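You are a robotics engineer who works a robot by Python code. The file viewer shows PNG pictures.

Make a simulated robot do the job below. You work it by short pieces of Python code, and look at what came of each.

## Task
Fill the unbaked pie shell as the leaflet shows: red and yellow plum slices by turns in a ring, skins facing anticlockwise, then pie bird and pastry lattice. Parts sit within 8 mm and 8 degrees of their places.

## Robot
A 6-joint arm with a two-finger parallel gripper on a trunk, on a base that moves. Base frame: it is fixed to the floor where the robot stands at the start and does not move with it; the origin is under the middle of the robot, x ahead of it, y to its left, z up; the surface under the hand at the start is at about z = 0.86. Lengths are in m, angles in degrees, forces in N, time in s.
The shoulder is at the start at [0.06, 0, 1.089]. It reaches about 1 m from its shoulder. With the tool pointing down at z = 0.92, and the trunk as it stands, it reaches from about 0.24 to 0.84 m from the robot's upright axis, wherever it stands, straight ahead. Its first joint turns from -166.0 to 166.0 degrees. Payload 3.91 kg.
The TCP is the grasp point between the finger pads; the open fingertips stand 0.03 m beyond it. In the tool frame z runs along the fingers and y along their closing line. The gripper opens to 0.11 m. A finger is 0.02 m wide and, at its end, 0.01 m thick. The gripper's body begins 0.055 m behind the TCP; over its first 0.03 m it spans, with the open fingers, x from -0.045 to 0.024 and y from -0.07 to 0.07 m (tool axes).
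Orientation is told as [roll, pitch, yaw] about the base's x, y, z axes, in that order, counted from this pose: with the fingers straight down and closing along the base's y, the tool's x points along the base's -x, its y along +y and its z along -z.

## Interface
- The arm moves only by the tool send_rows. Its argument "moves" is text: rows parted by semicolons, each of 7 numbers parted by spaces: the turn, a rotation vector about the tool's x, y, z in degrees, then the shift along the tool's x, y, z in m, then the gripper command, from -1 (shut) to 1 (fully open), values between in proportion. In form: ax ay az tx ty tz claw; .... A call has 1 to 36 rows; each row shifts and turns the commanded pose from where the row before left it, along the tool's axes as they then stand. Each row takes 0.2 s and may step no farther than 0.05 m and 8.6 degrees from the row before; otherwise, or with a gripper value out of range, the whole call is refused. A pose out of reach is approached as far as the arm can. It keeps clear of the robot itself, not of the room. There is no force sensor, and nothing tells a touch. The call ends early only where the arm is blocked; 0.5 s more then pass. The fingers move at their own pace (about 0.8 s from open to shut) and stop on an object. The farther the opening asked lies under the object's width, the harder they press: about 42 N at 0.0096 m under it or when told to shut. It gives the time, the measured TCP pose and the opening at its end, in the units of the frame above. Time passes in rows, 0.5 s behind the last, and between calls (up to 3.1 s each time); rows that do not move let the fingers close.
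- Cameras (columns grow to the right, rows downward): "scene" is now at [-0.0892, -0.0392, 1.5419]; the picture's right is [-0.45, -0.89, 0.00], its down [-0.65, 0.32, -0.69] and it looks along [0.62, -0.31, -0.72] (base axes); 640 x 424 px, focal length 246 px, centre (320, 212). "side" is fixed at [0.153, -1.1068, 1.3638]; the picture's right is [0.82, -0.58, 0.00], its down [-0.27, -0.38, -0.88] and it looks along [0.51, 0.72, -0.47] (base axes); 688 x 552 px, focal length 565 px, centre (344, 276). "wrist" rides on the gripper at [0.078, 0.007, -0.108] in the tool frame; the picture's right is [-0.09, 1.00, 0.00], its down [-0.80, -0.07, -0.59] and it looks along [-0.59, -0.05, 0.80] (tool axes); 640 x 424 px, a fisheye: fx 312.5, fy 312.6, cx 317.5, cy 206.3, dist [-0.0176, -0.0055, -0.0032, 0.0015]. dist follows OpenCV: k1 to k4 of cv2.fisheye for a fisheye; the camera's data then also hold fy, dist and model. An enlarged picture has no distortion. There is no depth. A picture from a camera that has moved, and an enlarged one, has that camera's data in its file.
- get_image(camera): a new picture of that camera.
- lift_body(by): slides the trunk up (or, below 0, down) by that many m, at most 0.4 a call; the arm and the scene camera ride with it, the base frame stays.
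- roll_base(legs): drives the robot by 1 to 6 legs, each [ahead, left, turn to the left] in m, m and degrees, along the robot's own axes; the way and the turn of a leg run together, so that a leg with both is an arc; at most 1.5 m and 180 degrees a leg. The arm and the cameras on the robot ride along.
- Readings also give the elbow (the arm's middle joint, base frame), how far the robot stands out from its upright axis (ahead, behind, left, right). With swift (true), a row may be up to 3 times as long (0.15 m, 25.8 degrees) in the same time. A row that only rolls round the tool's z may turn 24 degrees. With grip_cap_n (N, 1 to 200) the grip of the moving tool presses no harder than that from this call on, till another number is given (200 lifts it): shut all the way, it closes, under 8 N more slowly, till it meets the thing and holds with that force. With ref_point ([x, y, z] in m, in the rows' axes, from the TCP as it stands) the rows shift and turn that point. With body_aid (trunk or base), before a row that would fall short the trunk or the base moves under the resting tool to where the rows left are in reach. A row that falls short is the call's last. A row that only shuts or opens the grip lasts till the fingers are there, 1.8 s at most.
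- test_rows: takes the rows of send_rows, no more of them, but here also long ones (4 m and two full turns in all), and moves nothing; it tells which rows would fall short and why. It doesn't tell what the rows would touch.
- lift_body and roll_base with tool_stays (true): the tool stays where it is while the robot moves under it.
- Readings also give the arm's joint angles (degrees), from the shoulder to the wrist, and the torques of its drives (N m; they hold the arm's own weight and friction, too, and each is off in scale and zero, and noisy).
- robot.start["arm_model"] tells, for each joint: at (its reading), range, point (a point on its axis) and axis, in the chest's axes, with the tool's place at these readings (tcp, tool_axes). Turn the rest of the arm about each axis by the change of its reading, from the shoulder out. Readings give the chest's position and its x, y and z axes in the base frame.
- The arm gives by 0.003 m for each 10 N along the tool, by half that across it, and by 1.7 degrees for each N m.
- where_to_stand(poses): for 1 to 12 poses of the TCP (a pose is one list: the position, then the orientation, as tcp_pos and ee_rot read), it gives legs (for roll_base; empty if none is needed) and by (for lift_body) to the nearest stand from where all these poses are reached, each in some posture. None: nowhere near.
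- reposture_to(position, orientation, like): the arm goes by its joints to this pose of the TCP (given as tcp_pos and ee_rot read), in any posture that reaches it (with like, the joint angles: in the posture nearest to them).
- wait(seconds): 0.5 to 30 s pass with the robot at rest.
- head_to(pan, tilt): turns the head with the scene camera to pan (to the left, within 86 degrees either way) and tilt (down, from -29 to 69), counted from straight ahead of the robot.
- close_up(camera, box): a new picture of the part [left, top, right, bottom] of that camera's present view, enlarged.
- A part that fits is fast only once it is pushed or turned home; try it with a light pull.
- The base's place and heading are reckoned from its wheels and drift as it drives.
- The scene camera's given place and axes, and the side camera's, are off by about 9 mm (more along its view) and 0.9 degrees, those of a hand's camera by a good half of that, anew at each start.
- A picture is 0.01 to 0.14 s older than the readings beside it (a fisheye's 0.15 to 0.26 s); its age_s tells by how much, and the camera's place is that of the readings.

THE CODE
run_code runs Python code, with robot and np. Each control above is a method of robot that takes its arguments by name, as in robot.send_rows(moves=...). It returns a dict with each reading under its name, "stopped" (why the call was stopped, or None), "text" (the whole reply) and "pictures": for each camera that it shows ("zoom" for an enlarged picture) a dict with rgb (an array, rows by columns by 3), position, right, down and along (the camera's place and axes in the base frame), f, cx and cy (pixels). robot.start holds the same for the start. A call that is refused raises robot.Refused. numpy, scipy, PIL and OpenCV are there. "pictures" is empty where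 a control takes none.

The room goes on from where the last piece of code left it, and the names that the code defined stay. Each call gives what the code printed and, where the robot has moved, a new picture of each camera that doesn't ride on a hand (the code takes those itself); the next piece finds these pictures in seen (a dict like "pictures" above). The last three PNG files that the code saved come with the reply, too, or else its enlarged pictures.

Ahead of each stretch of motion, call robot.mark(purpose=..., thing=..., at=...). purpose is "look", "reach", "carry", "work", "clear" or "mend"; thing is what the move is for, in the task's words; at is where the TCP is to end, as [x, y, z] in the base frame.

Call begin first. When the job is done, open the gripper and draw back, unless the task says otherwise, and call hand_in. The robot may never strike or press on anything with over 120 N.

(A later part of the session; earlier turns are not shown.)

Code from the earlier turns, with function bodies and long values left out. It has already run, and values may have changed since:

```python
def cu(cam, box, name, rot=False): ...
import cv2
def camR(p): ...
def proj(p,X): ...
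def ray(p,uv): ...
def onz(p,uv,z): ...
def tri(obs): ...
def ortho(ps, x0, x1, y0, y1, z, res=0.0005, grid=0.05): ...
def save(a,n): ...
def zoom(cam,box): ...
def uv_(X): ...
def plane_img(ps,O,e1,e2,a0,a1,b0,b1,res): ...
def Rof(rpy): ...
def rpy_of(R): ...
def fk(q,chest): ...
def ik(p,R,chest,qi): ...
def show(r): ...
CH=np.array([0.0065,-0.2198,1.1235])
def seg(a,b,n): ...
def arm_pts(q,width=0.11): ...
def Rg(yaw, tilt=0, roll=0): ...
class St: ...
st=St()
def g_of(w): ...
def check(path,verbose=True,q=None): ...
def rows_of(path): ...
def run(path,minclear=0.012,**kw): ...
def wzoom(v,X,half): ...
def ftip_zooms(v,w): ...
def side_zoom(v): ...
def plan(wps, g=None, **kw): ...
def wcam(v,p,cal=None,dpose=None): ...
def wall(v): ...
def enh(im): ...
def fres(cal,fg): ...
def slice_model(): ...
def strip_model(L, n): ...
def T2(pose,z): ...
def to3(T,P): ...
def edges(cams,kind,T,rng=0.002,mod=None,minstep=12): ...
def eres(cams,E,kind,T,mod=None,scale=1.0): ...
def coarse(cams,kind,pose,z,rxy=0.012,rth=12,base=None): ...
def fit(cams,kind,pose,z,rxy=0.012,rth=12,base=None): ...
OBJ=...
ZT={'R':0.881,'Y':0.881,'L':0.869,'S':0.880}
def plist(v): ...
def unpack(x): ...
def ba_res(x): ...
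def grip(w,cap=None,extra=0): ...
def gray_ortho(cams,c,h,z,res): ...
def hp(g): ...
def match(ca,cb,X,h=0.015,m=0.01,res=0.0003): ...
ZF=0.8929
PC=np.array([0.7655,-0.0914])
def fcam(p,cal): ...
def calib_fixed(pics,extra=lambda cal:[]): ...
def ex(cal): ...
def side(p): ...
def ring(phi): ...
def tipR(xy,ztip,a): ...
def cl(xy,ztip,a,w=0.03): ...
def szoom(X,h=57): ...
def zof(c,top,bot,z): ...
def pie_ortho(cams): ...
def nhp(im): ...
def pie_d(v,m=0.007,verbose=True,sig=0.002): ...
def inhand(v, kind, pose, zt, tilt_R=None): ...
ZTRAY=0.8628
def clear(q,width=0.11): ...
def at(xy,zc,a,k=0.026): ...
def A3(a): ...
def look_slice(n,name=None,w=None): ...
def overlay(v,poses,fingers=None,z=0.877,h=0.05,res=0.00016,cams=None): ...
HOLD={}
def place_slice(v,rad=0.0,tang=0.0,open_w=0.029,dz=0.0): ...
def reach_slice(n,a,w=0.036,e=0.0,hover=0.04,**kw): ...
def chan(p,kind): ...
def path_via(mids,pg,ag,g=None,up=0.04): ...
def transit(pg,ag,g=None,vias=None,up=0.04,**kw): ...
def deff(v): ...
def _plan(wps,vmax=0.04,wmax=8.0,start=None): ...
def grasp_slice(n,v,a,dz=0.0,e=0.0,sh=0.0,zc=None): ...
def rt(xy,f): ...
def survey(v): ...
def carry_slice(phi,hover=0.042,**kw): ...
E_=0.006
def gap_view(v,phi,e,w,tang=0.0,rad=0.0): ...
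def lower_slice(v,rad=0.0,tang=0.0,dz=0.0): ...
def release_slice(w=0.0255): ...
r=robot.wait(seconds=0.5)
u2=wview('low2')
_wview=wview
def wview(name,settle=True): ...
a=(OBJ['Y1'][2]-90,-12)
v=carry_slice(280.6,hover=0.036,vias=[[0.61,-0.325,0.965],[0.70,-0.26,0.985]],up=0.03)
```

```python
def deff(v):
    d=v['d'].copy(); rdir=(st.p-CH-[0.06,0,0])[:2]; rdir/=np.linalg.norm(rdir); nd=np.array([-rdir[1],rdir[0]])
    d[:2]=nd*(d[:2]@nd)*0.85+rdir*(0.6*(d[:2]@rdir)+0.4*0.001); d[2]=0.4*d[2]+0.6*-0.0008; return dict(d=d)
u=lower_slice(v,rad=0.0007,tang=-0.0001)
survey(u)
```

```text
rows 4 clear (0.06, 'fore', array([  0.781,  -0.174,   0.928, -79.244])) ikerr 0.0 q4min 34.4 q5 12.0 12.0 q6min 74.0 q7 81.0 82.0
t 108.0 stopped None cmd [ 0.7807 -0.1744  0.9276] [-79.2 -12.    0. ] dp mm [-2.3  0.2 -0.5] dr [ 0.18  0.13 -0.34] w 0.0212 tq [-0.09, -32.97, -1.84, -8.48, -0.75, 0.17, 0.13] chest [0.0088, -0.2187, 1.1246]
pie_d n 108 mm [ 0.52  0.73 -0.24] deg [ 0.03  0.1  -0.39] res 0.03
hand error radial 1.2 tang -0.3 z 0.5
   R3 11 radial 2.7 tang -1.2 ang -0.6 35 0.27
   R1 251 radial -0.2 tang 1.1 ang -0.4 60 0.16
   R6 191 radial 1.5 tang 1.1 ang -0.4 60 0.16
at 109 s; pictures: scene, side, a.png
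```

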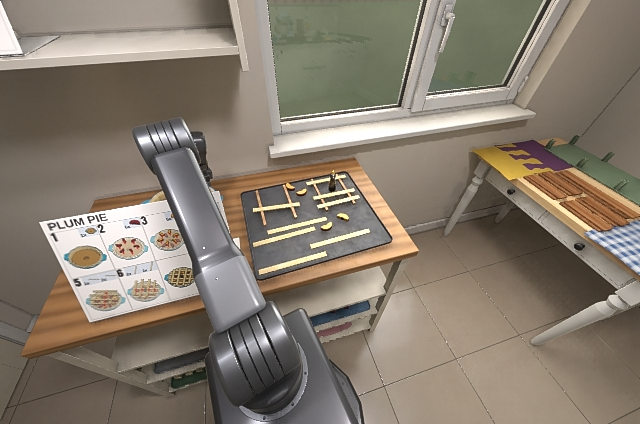

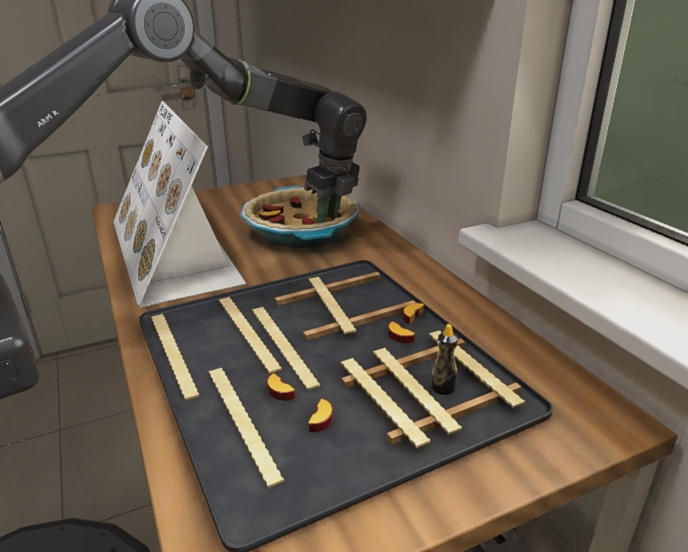

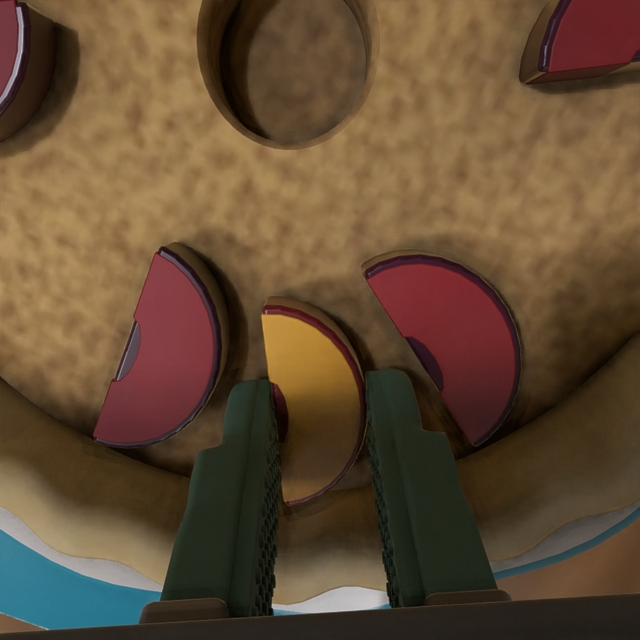

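```python
release_slice(0.0255)
a=(OBJ['Y4'][2]-270,0)
v=reach_slice('Y4',a,w=0.034,e=E_)
wzoom(v,np.r_[OBJ['Y3'][:2],0.87],70)
save(ortho(wall(v),0.64,0.77,-0.60,-0.47,0.876,0.00016,0.01),'b.png')
print(fit(wall(v),'Y',OBJ['Y3'],ZT['Y'])[::2],OBJ['Y3'])
save(szoom(np.r_[PC,0.9],60)['rgb'],'c.png'); vY4=v
```

```text
grip t 109.3 None w 0.0254 dp [-2.8  0.1 -0.2] tq [0.18, -32.11, -1.21, -9.31, -0.8, 0.01, 0.0]
rows 14 clear (0.072, 'bird-body', array([  0.654,  -0.547,   0.936, -82.526])) ikerr 0.0 q4min 34.5 q5 -0.0 12.0 q6min 63.0 q7 59.0 81.0
t 113.1 stopped None cmd [ 0.6544 -0.5472  0.9363] [-82.5  -0.    0. ] dp mm [0.  0.8 3.1] dr [ 0.31 -0.06 -0.07] w 0.0342 tq [0.16, -30.62, -1.45, -8.61, -0.95, 0.1, 0.05] chest [0.0079, -0.2206, 1.1236]
Y4 seen [ 653.5 -554.5  187.7] vs map [-1.7 -1.4  0.3] 60 0.1
(array([  0.71163589,  -0.51761182, 110.11524634]), 0.10625455685115404) [np.float64(0.7142847904939429), np.float64(-0.5162736503055736), np.float64(109.57122312964653)]
at 114 s; pictures: scene, side, a.png, b.png, c.png
```

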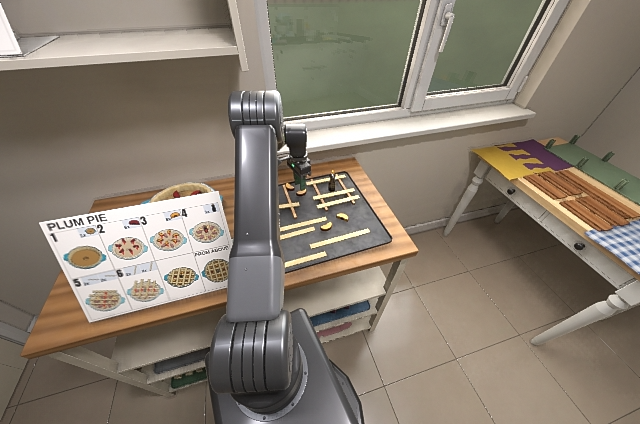

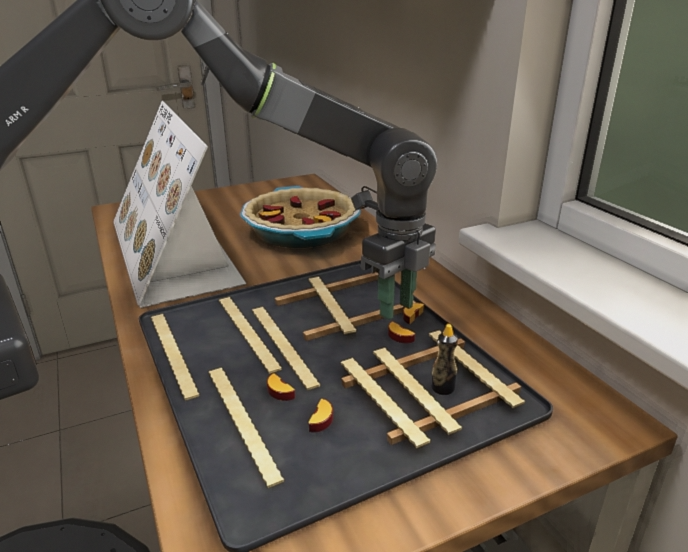

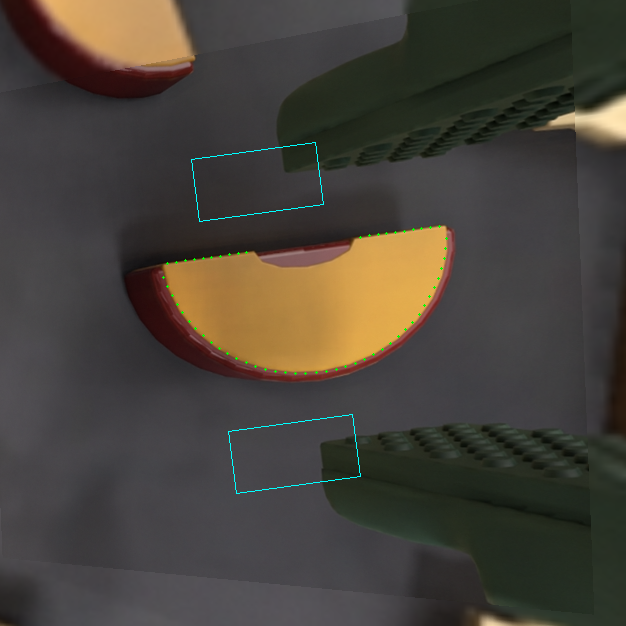

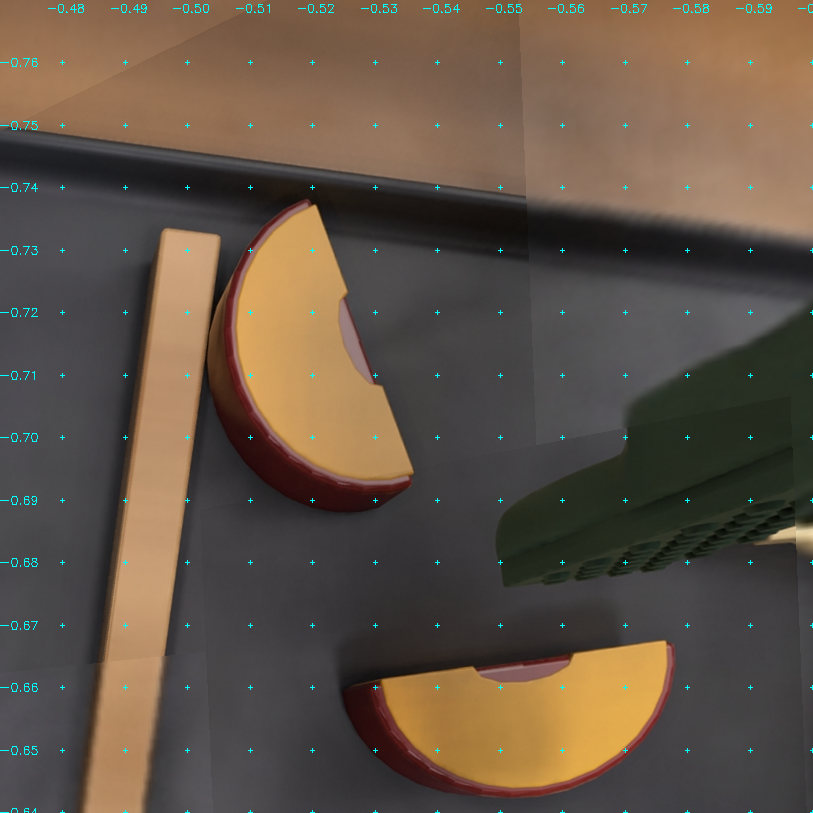

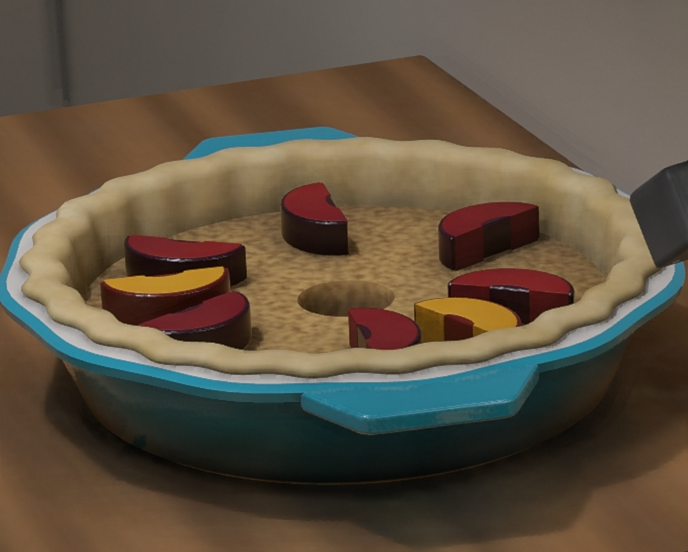

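```python
grasp_slice('Y4',v,a,e=E_,zc=0.0075,dz=-0.0005)
v=carry_slice(100.6,hover=0.036)
save(gap_view(v,100.6,E_,0.026),'b.png')
```

```text
rows 3 clear (0.068, 'bird-body', array([  0.653,  -0.549,   0.895, -82.258])) ikerr 0.0 q4min 51.2 q5 -0.0 -0.0 q6min 60.0 q7 59.0 59.0
t 114.8 stopped None cmd [ 0.6527 -0.5486  0.8953] [-82.3   0.    0. ] dp mm [-0.2 -0.6  0.3] dr [-0.13  0.18  0.06] w 0.0342 tq [0.63, -30.73, -1.59, -8.07, -0.89, 0.16, 0.0] chest [0.0079, -0.2206, 1.1236]
grip t 116.4 None w 0.0213 dp [-0.  -0.3  0.5] tq [0.33, -31.01, -2.67, -7.89, -0.83, 0.01, -0.04]
rows 17 clear (0.062, 'fore', array([ 7.51e-01, -1.60e-02,  9.63e-01, -7.94e+01])) ikerr 0.0 q4min 38.5 q5 -0.0 -0.0 q6min 62.0 q7 59.0 101.0
t 120.8 stopped None cmd [ 0.7507 -0.0163  0.9634] [-79.4   0.    0. ] dp mm [-3.2 -0.3 -2.4] dr [-0.12  0.08 -0.  ] w 0.0213 tq [0.15, -33.13, -1.79, -8.63, -0.93, -0.06, 0.01] chest [0.0087, -0.2187, 1.1251]
pie_d n 42 mm [ 0.22  1.63 -1.6 ] deg [-0.08  0.02 -0.09] res 0.03
in hand: radial -0.3 tang 0.2 ang 0.2 50 0.3
   R3 11 radial 1.8 tang -0.5 ang 0.0 50 0.1
   Y2 161 radial -1.3 tang 0.9 ang 0.3 40 0.11
at 121 s; pictures: scene, side, a.png, c.png, b.png
```

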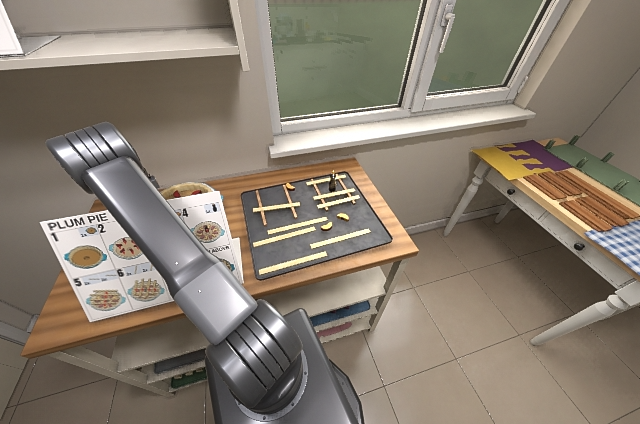

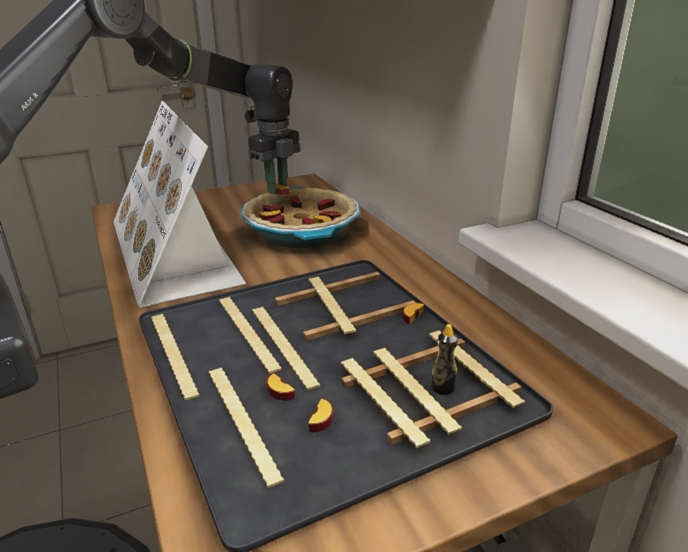

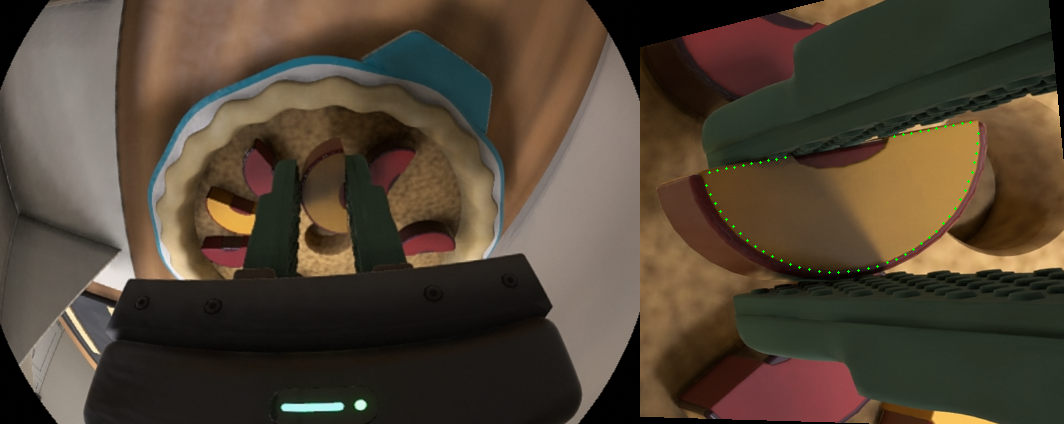

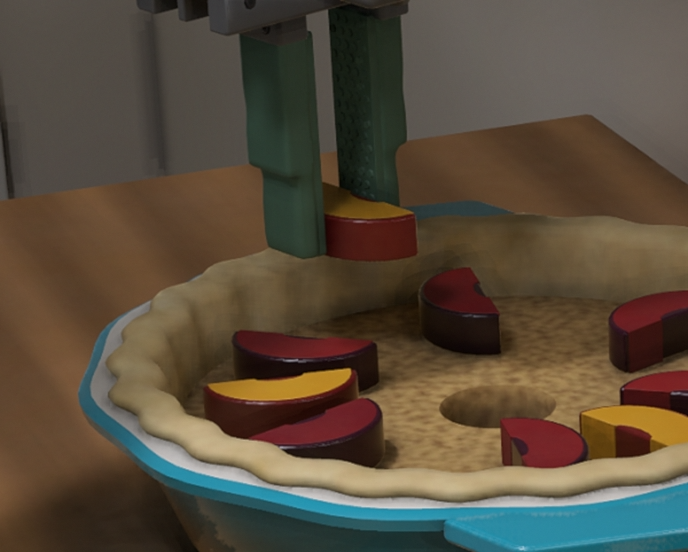

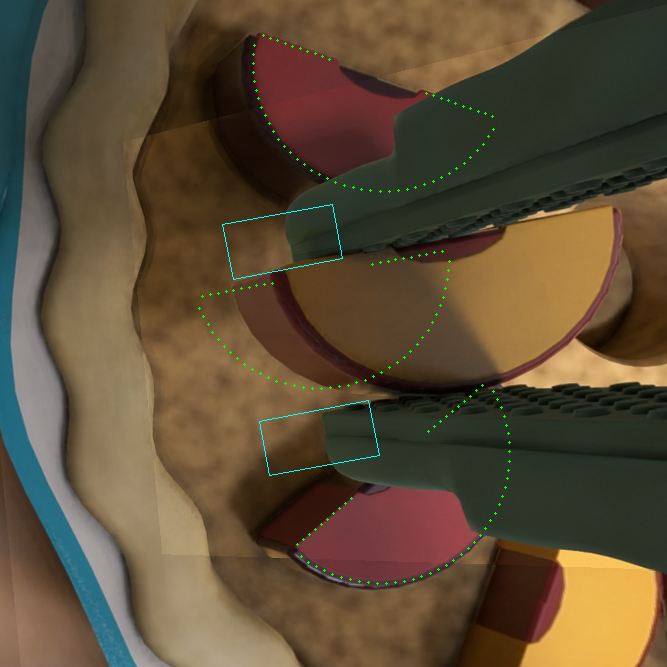

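```python
u=lower_slice(v,rad=0.0003,tang=-0.0002)
ok='err' in u and abs(u['err'][1])<0.0018 and abs(u['err'][0])<0.003 and u['err'][2]<0.002
print(ok)
if ok: release_slice(0.0255)
# room around the slice at the rail, with candidate finger places
im=ortho(wall(vY4),0.66,0.77,-0.58,-0.47,0.876,0.00014,0.01)
px=lambda X: np.c_[(-0.47-X[:,1])/0.00014,(0.77-X[:,0])/0.00014].round().astype(np.int32)
y3=np.array([0.7116,-0.5176,110.1]); s_=np.radians(y3[2])
for e,col in ((-0.020,(0,255,255)),(-0.024,(255,0,255))):
    c=np.r_[y3[:2]+e*np.array([np.sin(s_),-np.cos(s_)])-0.002*np.array([np.cos(s_),np.sin(s_)]),y3[2]]; w=0.026
    for k in(-1,1): cv2.polylines(im,[px(to3(T2(c,0),np.array([[k*w/2,-.01],[k*w/2,.01],[k*(w/2+.01),.01],[k*(w/2+.01),-.01]])))],True,col,1)
save(im,'b.png')
```

```text
rows 4 clear (0.038, 'fore', array([ 7.5000e-01, -1.7000e-02,  9.2700e-01, -7.9335e+01])) ikerr 0.0 q4min 38.8 q5 -0.0 -0.0 q6min 69.0 q7 101.0 101.0
t 122.4 stopped None cmd [ 0.7505 -0.0175  0.9273] [-79.3   0.    0. ] dp mm [-2.4 -1.3 -0.5] dr [-0.12  0.08 -0.06] w 0.0213 tq [0.55, -32.48, -1.6, -8.63, -1.01, 0.01, 0.09] chest [0.0088, -0.2186, 1.1251]
pie_d n 25 mm [ 0.75 -0.51 -0.38] deg [-0.02 -0.05 -0.06] res 0.03
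hand error radial -2.0 tang 0.0 z 0.5
True
grip t 123.7 None w 0.0251 dp [-2.8 -0.9 -0.2] tq [0.81, -32.12, -1.99, -8.99, -0.93, 0.04, 0.02]
at 124 s; pictures: scene, side, a.png, b.png
```

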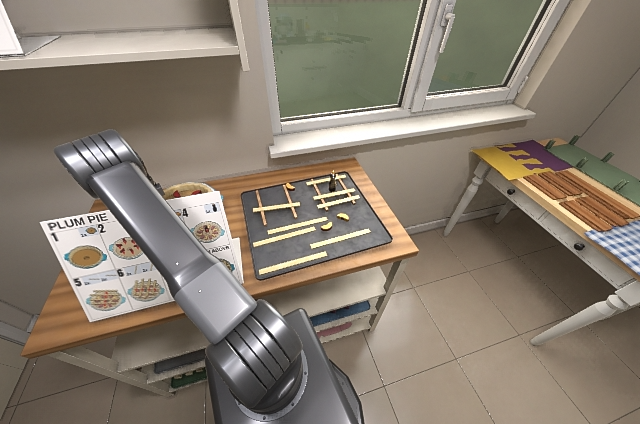

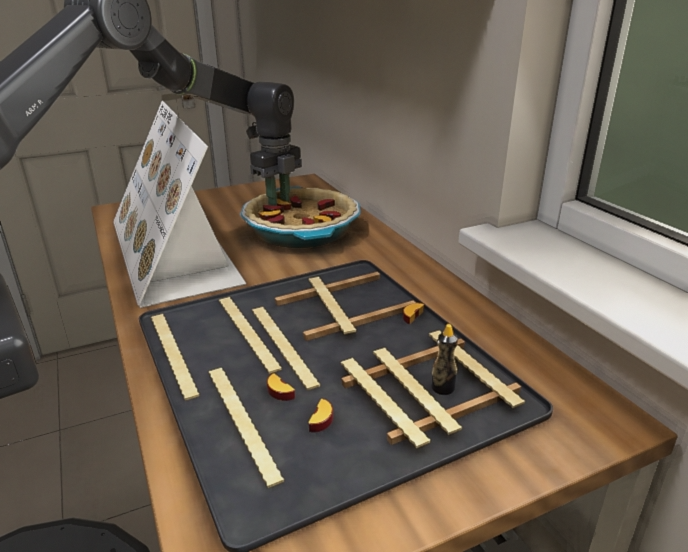

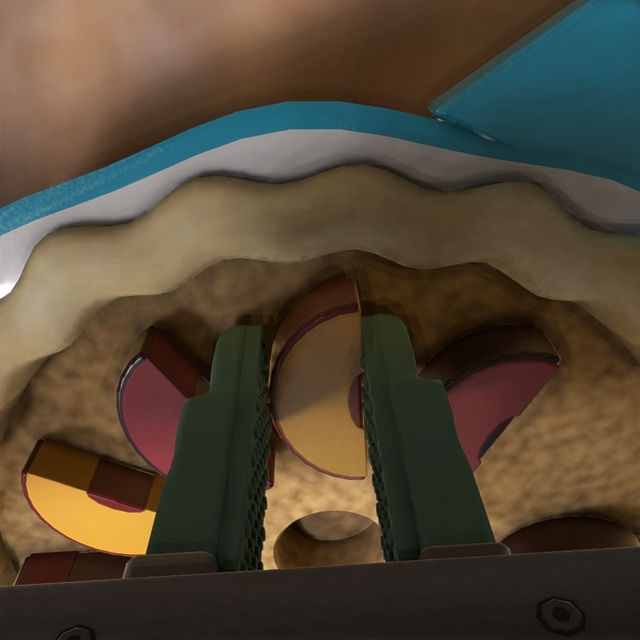

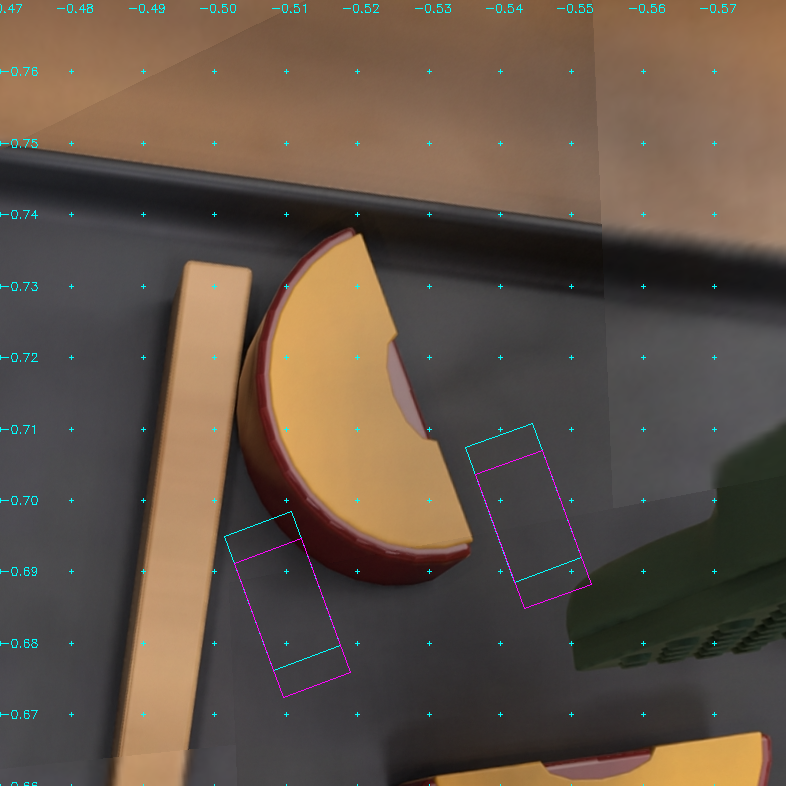

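```python
OBJ['Y3']=[0.7125,-0.5168,110.0]
a=(20.0,12)
v=reach_slice('Y3',a,w=0.027,e=-0.023,hover=0.035)
fp=v['pose'].copy(); s_=np.radians(fp[2]); sk=np.array([np.cos(s_),np.sin(s_)]); ow=np.array([np.sin(s_),-np.cos(s_)])
fp[:2]+=-0.023*ow-0.002*sk
save(overlay(v,[('Y',v['pose'])],(fp,0.027),z=0.876),'a.png')
```

```text
rows 17 clear (0.052, 'fore', array([ 7.5000e-01, -1.7000e-02,  9.4900e-01, -7.9335e+01])) ikerr 0.0 q4min 39.0 q5 -4.0 10.0 q6min 52.0 q7 -49.0 101.0
t 128.3 stopped None cmd [ 0.6858 -0.5265  0.9307] [20. 12.  0.] dp mm [-3.  -0.2  0.9] dr [ 0.12  0.25 -0.26] w 0.0272 tq [0.17, -30.95, -1.92, -8.65, -0.78, 0.12, 0.06] chest [0.0073, -0.2207, 1.1243]
Y3 seen [ 715.9 -517.2  110. ] vs map [ 3.4 -0.4  0. ] 60 0.13
at 129 s; pictures: scene, side, a.png
```

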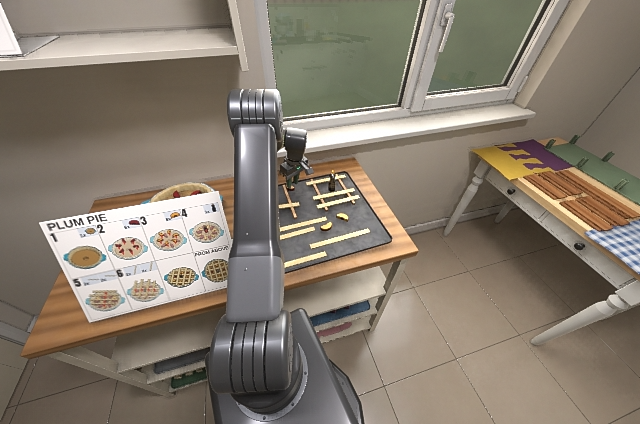

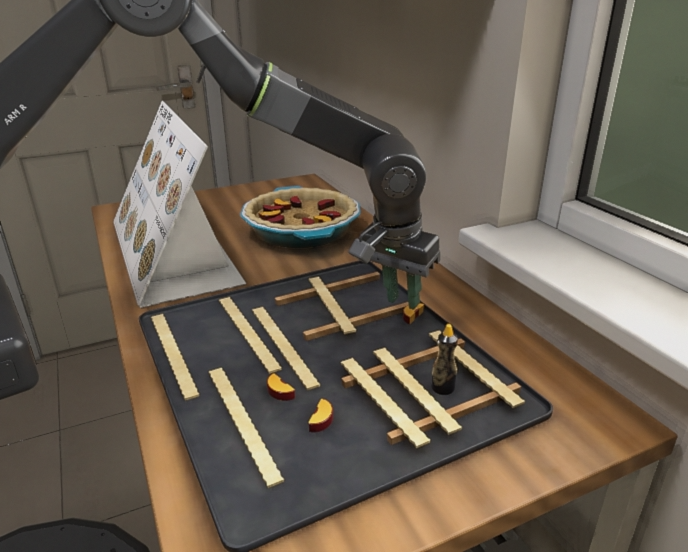

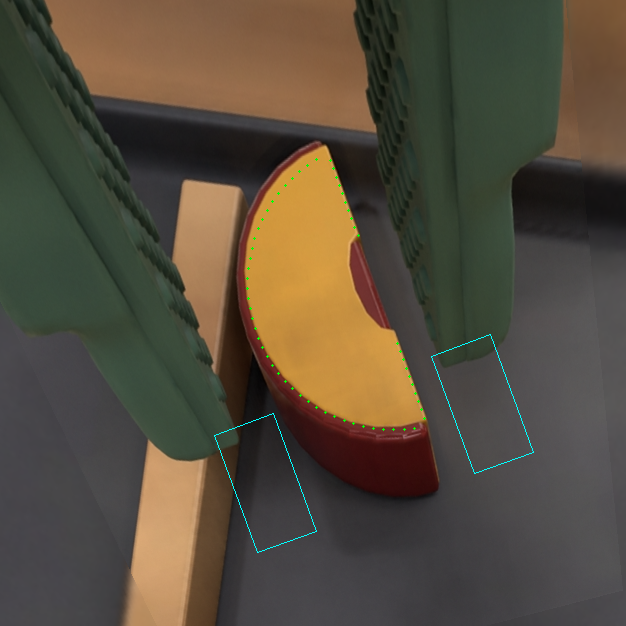

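```python
c0=np.array([0.7148,-0.5174]); zc=ZTRAY+0.0087
p1_=at(c0-0.025*ow-0.005*sk,zc,a); p2_=at(c0-0.019*ow-0.008*sk,zc,a)
robot.mark(purpose='reach',thing='yellow plum slice',at=list(p2_.round(4)))
run(plan([(p1_+[0,0,0.02],a),(p1_+[0,0,0.002],a),(p2_,a)],vmax=0.012))
r=grip(None,cap=6)
v=wview('pinch',settle=False); save(wzoom(v,np.r_[c0,0.875],80)['rgb'],'a.png')
```

```text
rows 5 clear (0.077, 'bird-body', array([ 0.688, -0.533,  0.906, 20.   ])) ikerr 0.0 q4min 49.4 q5 10.0 10.0 q6min 53.0 q7 -49.0 -49.0
t 130.1 stopped None cmd [ 0.6946 -0.5333  0.8969] [20. 12.  0.] dp mm [-1.9  0.3 -0.5] dr [ 0.18  0.07 -0.16] w 0.0272 tq [0.32, -31.05, -1.69, -7.93, -0.81, -0.08, 0.03] chest [0.0075, -0.2208, 1.1243]
grip t 133.6 None w 0.018 dp [-3.1  1.6  0.5] tq [-0.29, -32.05, -1.84, -10.09, -0.61, -1.01, 0.08]
at 134 s; pictures: scene, side, a.png
```

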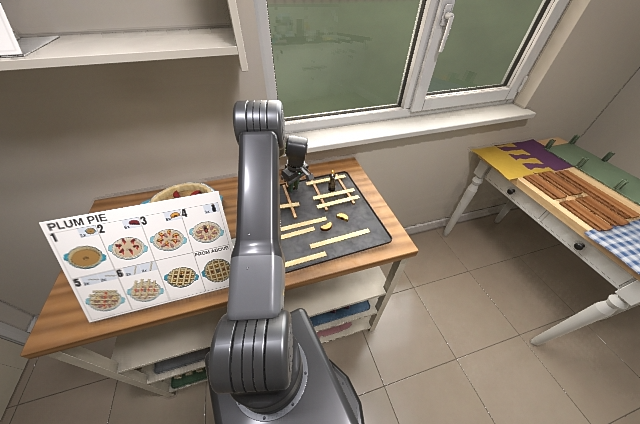

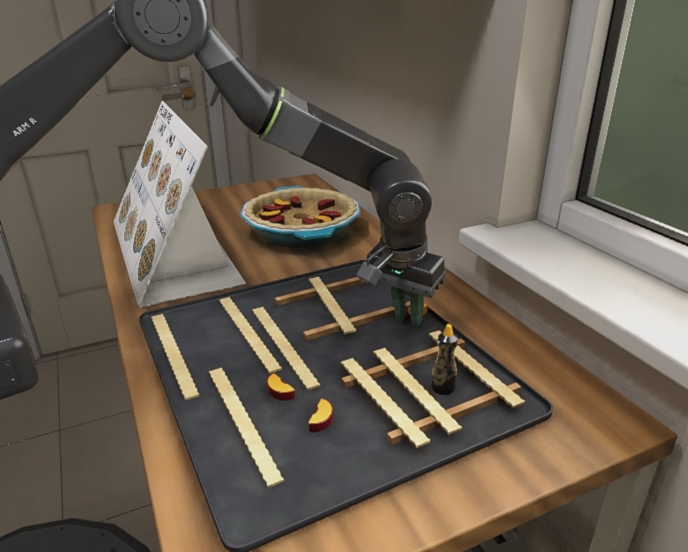

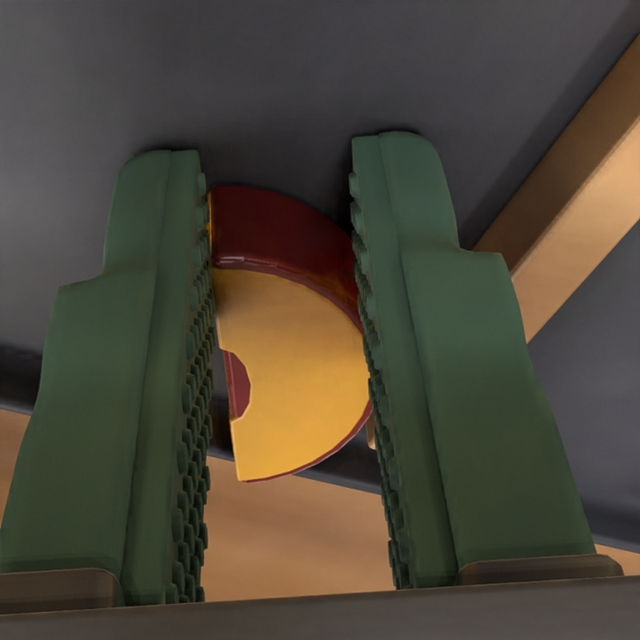

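```python
f=fit(wall(v),'Y',[0.7165,-0.5235,110],ZT['Y'],rxy=0.008,rth=12); print(f[0],len(f[1]),f[2])
save(overlay(v,[('Y',f[0])],z=ZT['Y']),'a.png')
save(szoom(np.r_[c0,0.875],40)['rgb'],'b.png')
for n in ('L2','L1','S2','S1','Y6'):
    zz=szoom(np.r_[OBJ[n][:2],0.87],100); ff=fit([zz],n[0],OBJ[n],ZT[n[0]],rxy=0.004,rth=0); print(n,((ff[0]-OBJ[n])*[1000,1000,1]).round(1),len(ff[1]))
```

```text
[  0.7230932   -0.52102005 106.04206539] 49 0.3110926402959159
L2 [ 0.   0.4 -0. ] 91
L1 [-0.  -0.4 -0. ] 91
S2 [0.  0.2 0. ] 75
S1 [-0.1 -0.1  0.1] 72
Y6 [ 0.1  0.2 -0. ] 60
at 134 s; pictures: a.png, b.png
```

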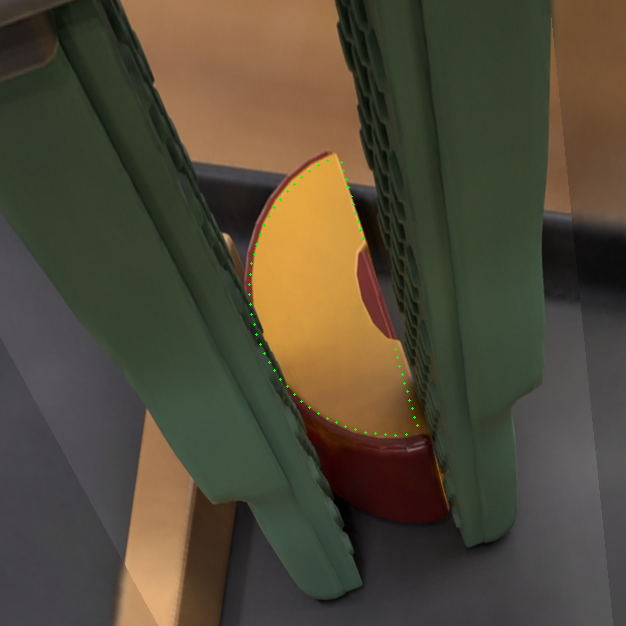

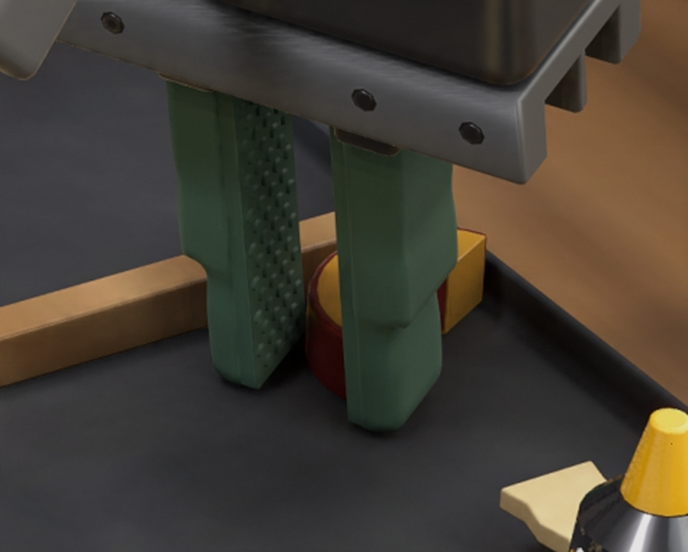

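```python
robot.mark(purpose='work',thing='yellow plum slice',at=list((st.p+[-0.002,-0.021,0.001]).round(4)))
grip(0.027,cap=10)
run(plan([(st.p+[-0.002,-0.021,0.001],a)],vmax=0.008))
v=wview('slid'); z=wzoom(v,np.r_[0.718,-0.535,0.875],85)
f=fit(wall(v),'Y',[0.722,-0.533,122],ZT['Y'],rxy=0.010,rth=21); print(f[0],len(f[1]),f[2])
save(overlay(v,[('Y',f[0])],z=ZT['Y']),'a.png'); zz=szoom(np.r_[0.72,-0.53,0.875],40); save(zz['rgb'],'b.png')
```

```text
grip t 134.6 None w 0.0269 dp [-2.   2.5 -0.3] tq [0.26, -32.05, -1.71, -7.2, -0.7, -0.14, -0.08]
rows 4 clear (0.061, 'bird-body', array([ 0.693, -0.554,  0.898, 20.   ])) ikerr 0.0 q4min 47.0 q5 10.0 10.0 q6min 54.0 q7 -51.0 -50.0
t 135.8 stopped None cmd [ 0.6926 -0.5543  0.8979] [20. 12.  0.] dp mm [-2.  -0.3 -1.2] dr [0.24 0.19 0.16] w 0.0269 tq [-0.37, -31.92, -1.88, -9.09, -0.84, -0.03, -0.01] chest [0.0074, -0.2209, 1.1243]
[  0.72242408  -0.52738763 125.30854586] 31 0.028360659080947648
at 136 s; pictures: scene, side, a.png, b.png
```

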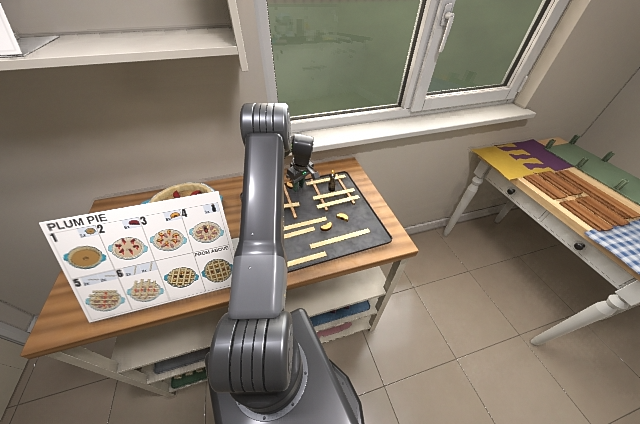

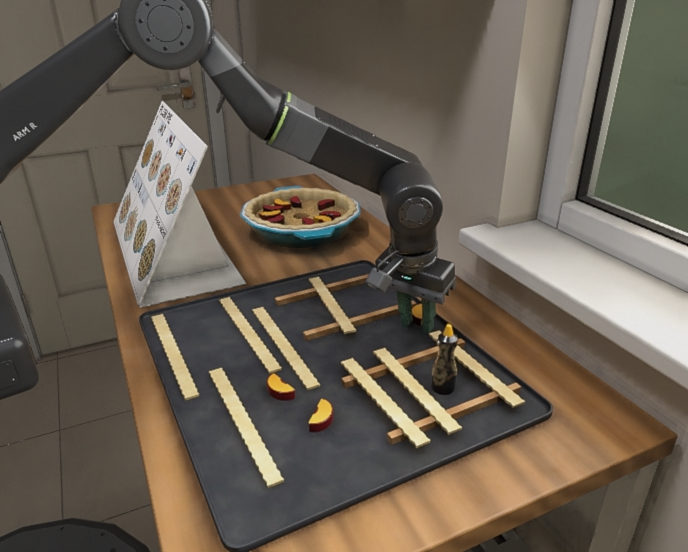

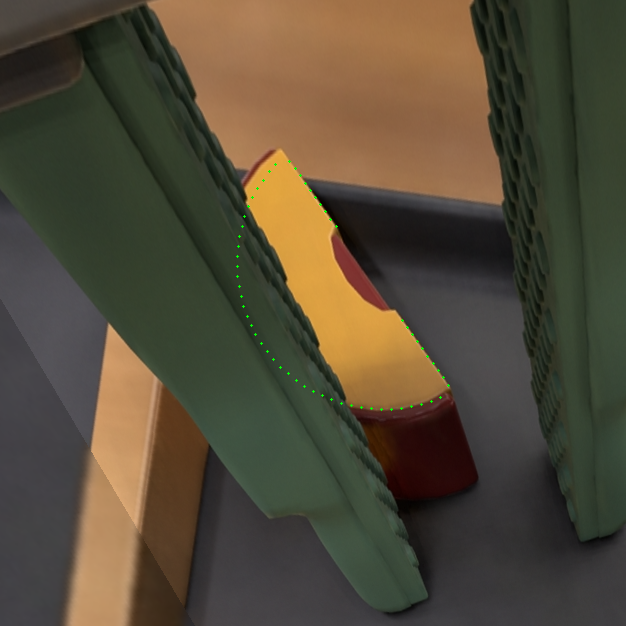

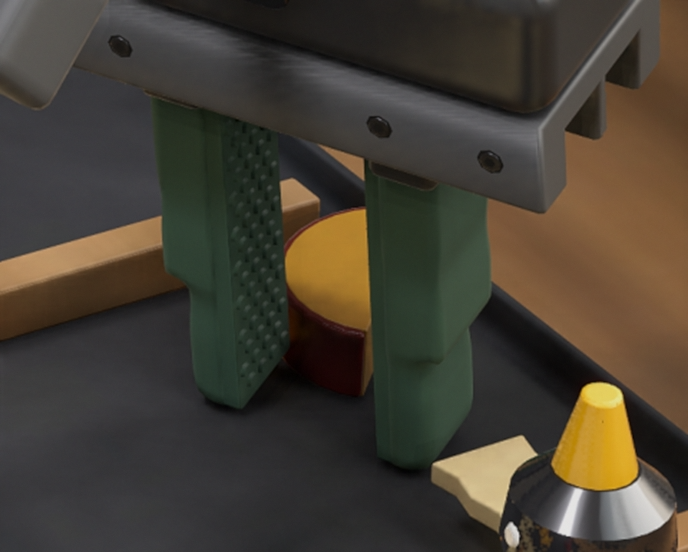

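```python
OBJ['Y3']=[0.722,-0.5273,125.5]; a=(35.5,12); s_=np.radians(125.5); sk=np.array([np.cos(s_),np.sin(s_)]); ow=np.array([np.sin(s_),-np.cos(s_)])
pg=at(np.array(OBJ['Y3'][:2])-0.007*ow-0.0015*sk,ZTRAY+0.0087,a)
robot.mark(purpose='reach',thing='yellow plum slice',at=list(pg.round(4)))
P=plan([(st.p+[-0.003,0,0.017],st.a),(pg+[0,0,0.022],a)],vmax=0.018,g=g_of(0.031)); P[0,6]=st.g
run(P)
v=look_slice('Y3'); fp=v['pose'].copy(); fp[:2]+=-0.007*ow-0.0015*sk
save(overlay(v,[('Y',v['pose'])],(fp,0.031),z=0.8765),'a.png')
```

```text
rows 5 clear (0.06, 'bird-body', array([ 0.691, -0.554,  0.906, 20.   ])) ikerr 0.0 q4min 41.8 q5 10.0 12.0 q6min 55.0 q7 -64.0 -51.0
t 137.8 stopped None cmd [ 0.7128 -0.5357  0.9189] [35.5 12.   0. ] dp mm [-3.5  0.3  1.4] dr [ 0.24  0.17 -0.14] w 0.0308 tq [0.42, -32.51, -1.95, -8.28, -0.7, -0.04, 0.0] chest [0.0076, -0.2209, 1.1243]
Y3 seen [ 721.  -527.6  125.9] vs map [-1.  -0.3  0.4] 60 0.12
at 138 s; pictures: scene, side, a.png
```

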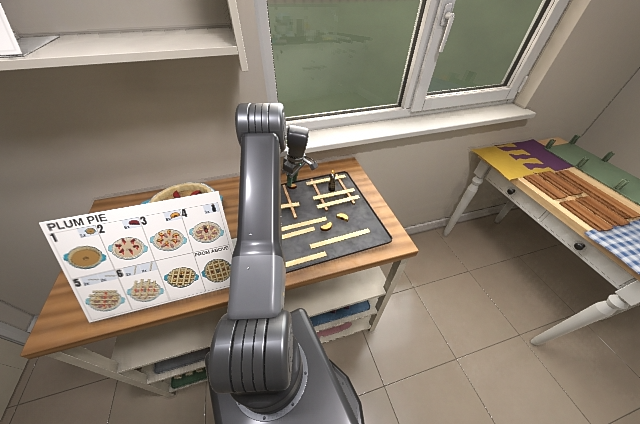

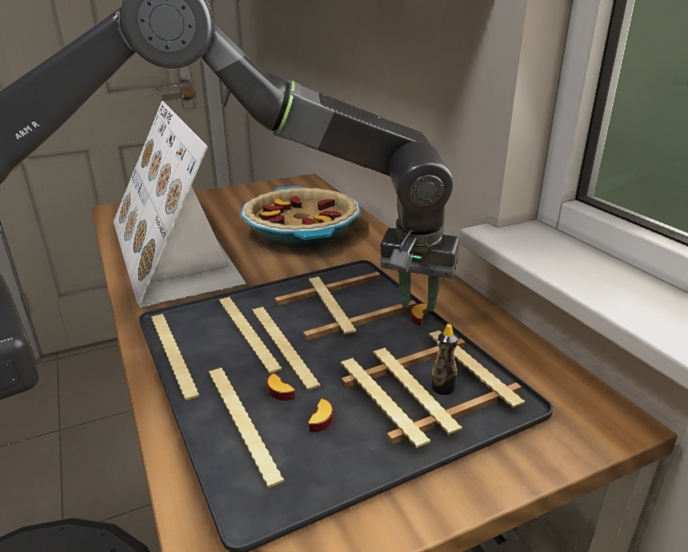

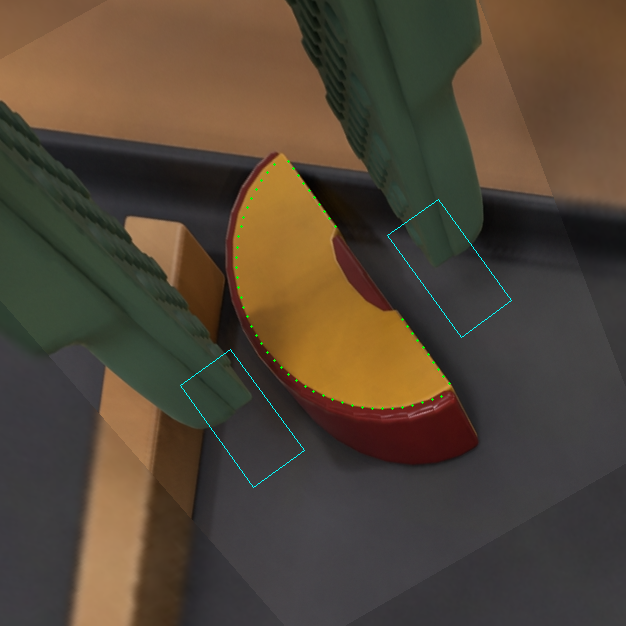

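```python
pose=v['pose']; a=(pose[2]-90,12); zc=ZTRAY+0.0087
pg=at(pose[:2]-0.007*ow-0.0008*sk,zc,a)
run(plan([(pg,a)],vmax=0.012))
r=grip(None,cap=10); assert r['gripper_width']>0.0195
c1_=np.array([0.706,-0.540]); a=(10.0,12); s_=np.radians(100); sk=np.array([np.cos(s_),np.sin(s_)]); ow=np.array([np.sin(s_),-np.cos(s_)])
p3=at(c1_-0.007*ow,zc+0.0003,a)
robot.mark(purpose='work',thing='yellow plum slice',at=list(p3.round(4)))
run(plan([(p3,a)],vmax=0.012))
grip(0.029)
p4=at(c1_+0.006*ow,zc,a)
robot.mark(purpose='reach',thing='yellow plum slice',at=list(p4.round(4)))
run(plan([(p4,a)],vmax=0.012))
r=grip(None,cap=10); assert r['gripper_width']>0.0195
HOLD.clear(); HOLD.update(n='Y3',zc=0.0087,a=A3(a),dyaw=-90,e=0.006)
v=carry_slice(340.6,hover=0.036)
save(gap_view(v,340.6,E_,0.026),'b.png')
```

```text
rows 3 clear (0.054, 'bird-cam', array([ 0.711, -0.536,  0.897, 35.894])) ikerr 0.0 q4min 41.9 q5 12.0 12.0 q6min 60.0 q7 -65.0 -65.0
t 139.2 stopped None cmd [ 0.7114 -0.5355  0.8969] [35.9 12.   0. ] dp mm [-2.3 -0.1 -0. ] dr [ 0.24  0.17 -0.03] w 0.0308 tq [0.35, -32.11, -1.59, -9.11, -0.82, -0.06, 0.05] chest [0.0075, -0.2209, 1.1243]
grip t 140.5 None w 0.0213 dp [-2.8  0.   0.4] tq [-0.13, -32.3, -2.0, -8.42, -0.6, -0.36, 0.06]
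rows 5 clear (0.059, 'bird-cam', array([ 0.709, -0.537,  0.897, 31.961])) ikerr 0.0 q4min 43.3 q5 8.0 12.0 q6min 51.0 q7 -61.0 -39.0
t 141.8 stopped None cmd [ 0.6938 -0.5422  0.8972] [10. 12.  0.] dp mm [-3.3  0.2  0.6] dr [ 0.11 -0.08  0.12] w 0.0213 tq [-0.42, -32.09, -1.92, -8.09, -0.91, -0.16, 0.14] chest [0.0074, -0.2209, 1.1243]
grip t 142.6 None w 0.0291 dp [-3.2 -0.1  0.5] tq [-0.05, -32.38, -2.16, -7.96, -0.81, -0.11, -0.03]
rows 3 clear (0.071, 'bird-body', array([ 0.698, -0.541,  0.897, 10.   ])) ikerr 0.0 q4min 47.4 q5 8.0 8.0 q6min 52.0 q7 -38.0 -38.0
t 143.8 stopped None cmd [ 0.7066 -0.5399  0.8969] [10. 12.  0.] dp mm [-2.9 -1.9 -0.4] dr [0.19 0.03 0.14] w 0.0291 tq [0.38, -32.22, -2.03, -7.93, -0.72, -0.18, 0.01] chest [0.0074, -0.2208, 1.1243]
grip t 145.3 None w 0.0212 dp [-1.5 -0.4 -0.9] tq [1.42, -31.0, -1.55, -8.71, -0.86, -0.04, -0.01]
rows 15 clear (0.057, 'fore', array([  0.833,  -0.114,   0.964, -19.4  ])) ikerr 0.0 q4min 31.8 q5 -7.0 8.0 q6min 54.0 q7 -37.0 36.0
t 149.3 stopped None cmd [ 0.8328 -0.1144  0.964 ] [-19.4  12.    0. ] dp mm [-1.8 -0.9  0.9] dr [0.34 0.09 0.16] w 0.0212 tq [0.2, -33.27, -2.11, -9.41, -0.99, -0.19, 0.04] chest [0.0091, -0.2181, 1.1239]
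pie_d n 84 mm [0.82 0.49 0.78] deg [0.23 0.01 0.01] res 0.03
in hand: radial -0.8 tang 0.0 ang 0.7 52 0.27
   R4 311 radial -1.8 tang -1.8 ang -0.2 55 0.12
   R3 11 radial 1.6 tang -0.7 ang -0.1 58 0.12
   Y1 281 radial 3.7 tang -0.7 ang -0.4 60 0.15
at 150 s; pictures: scene, side, a.png, c.png, b.png
```

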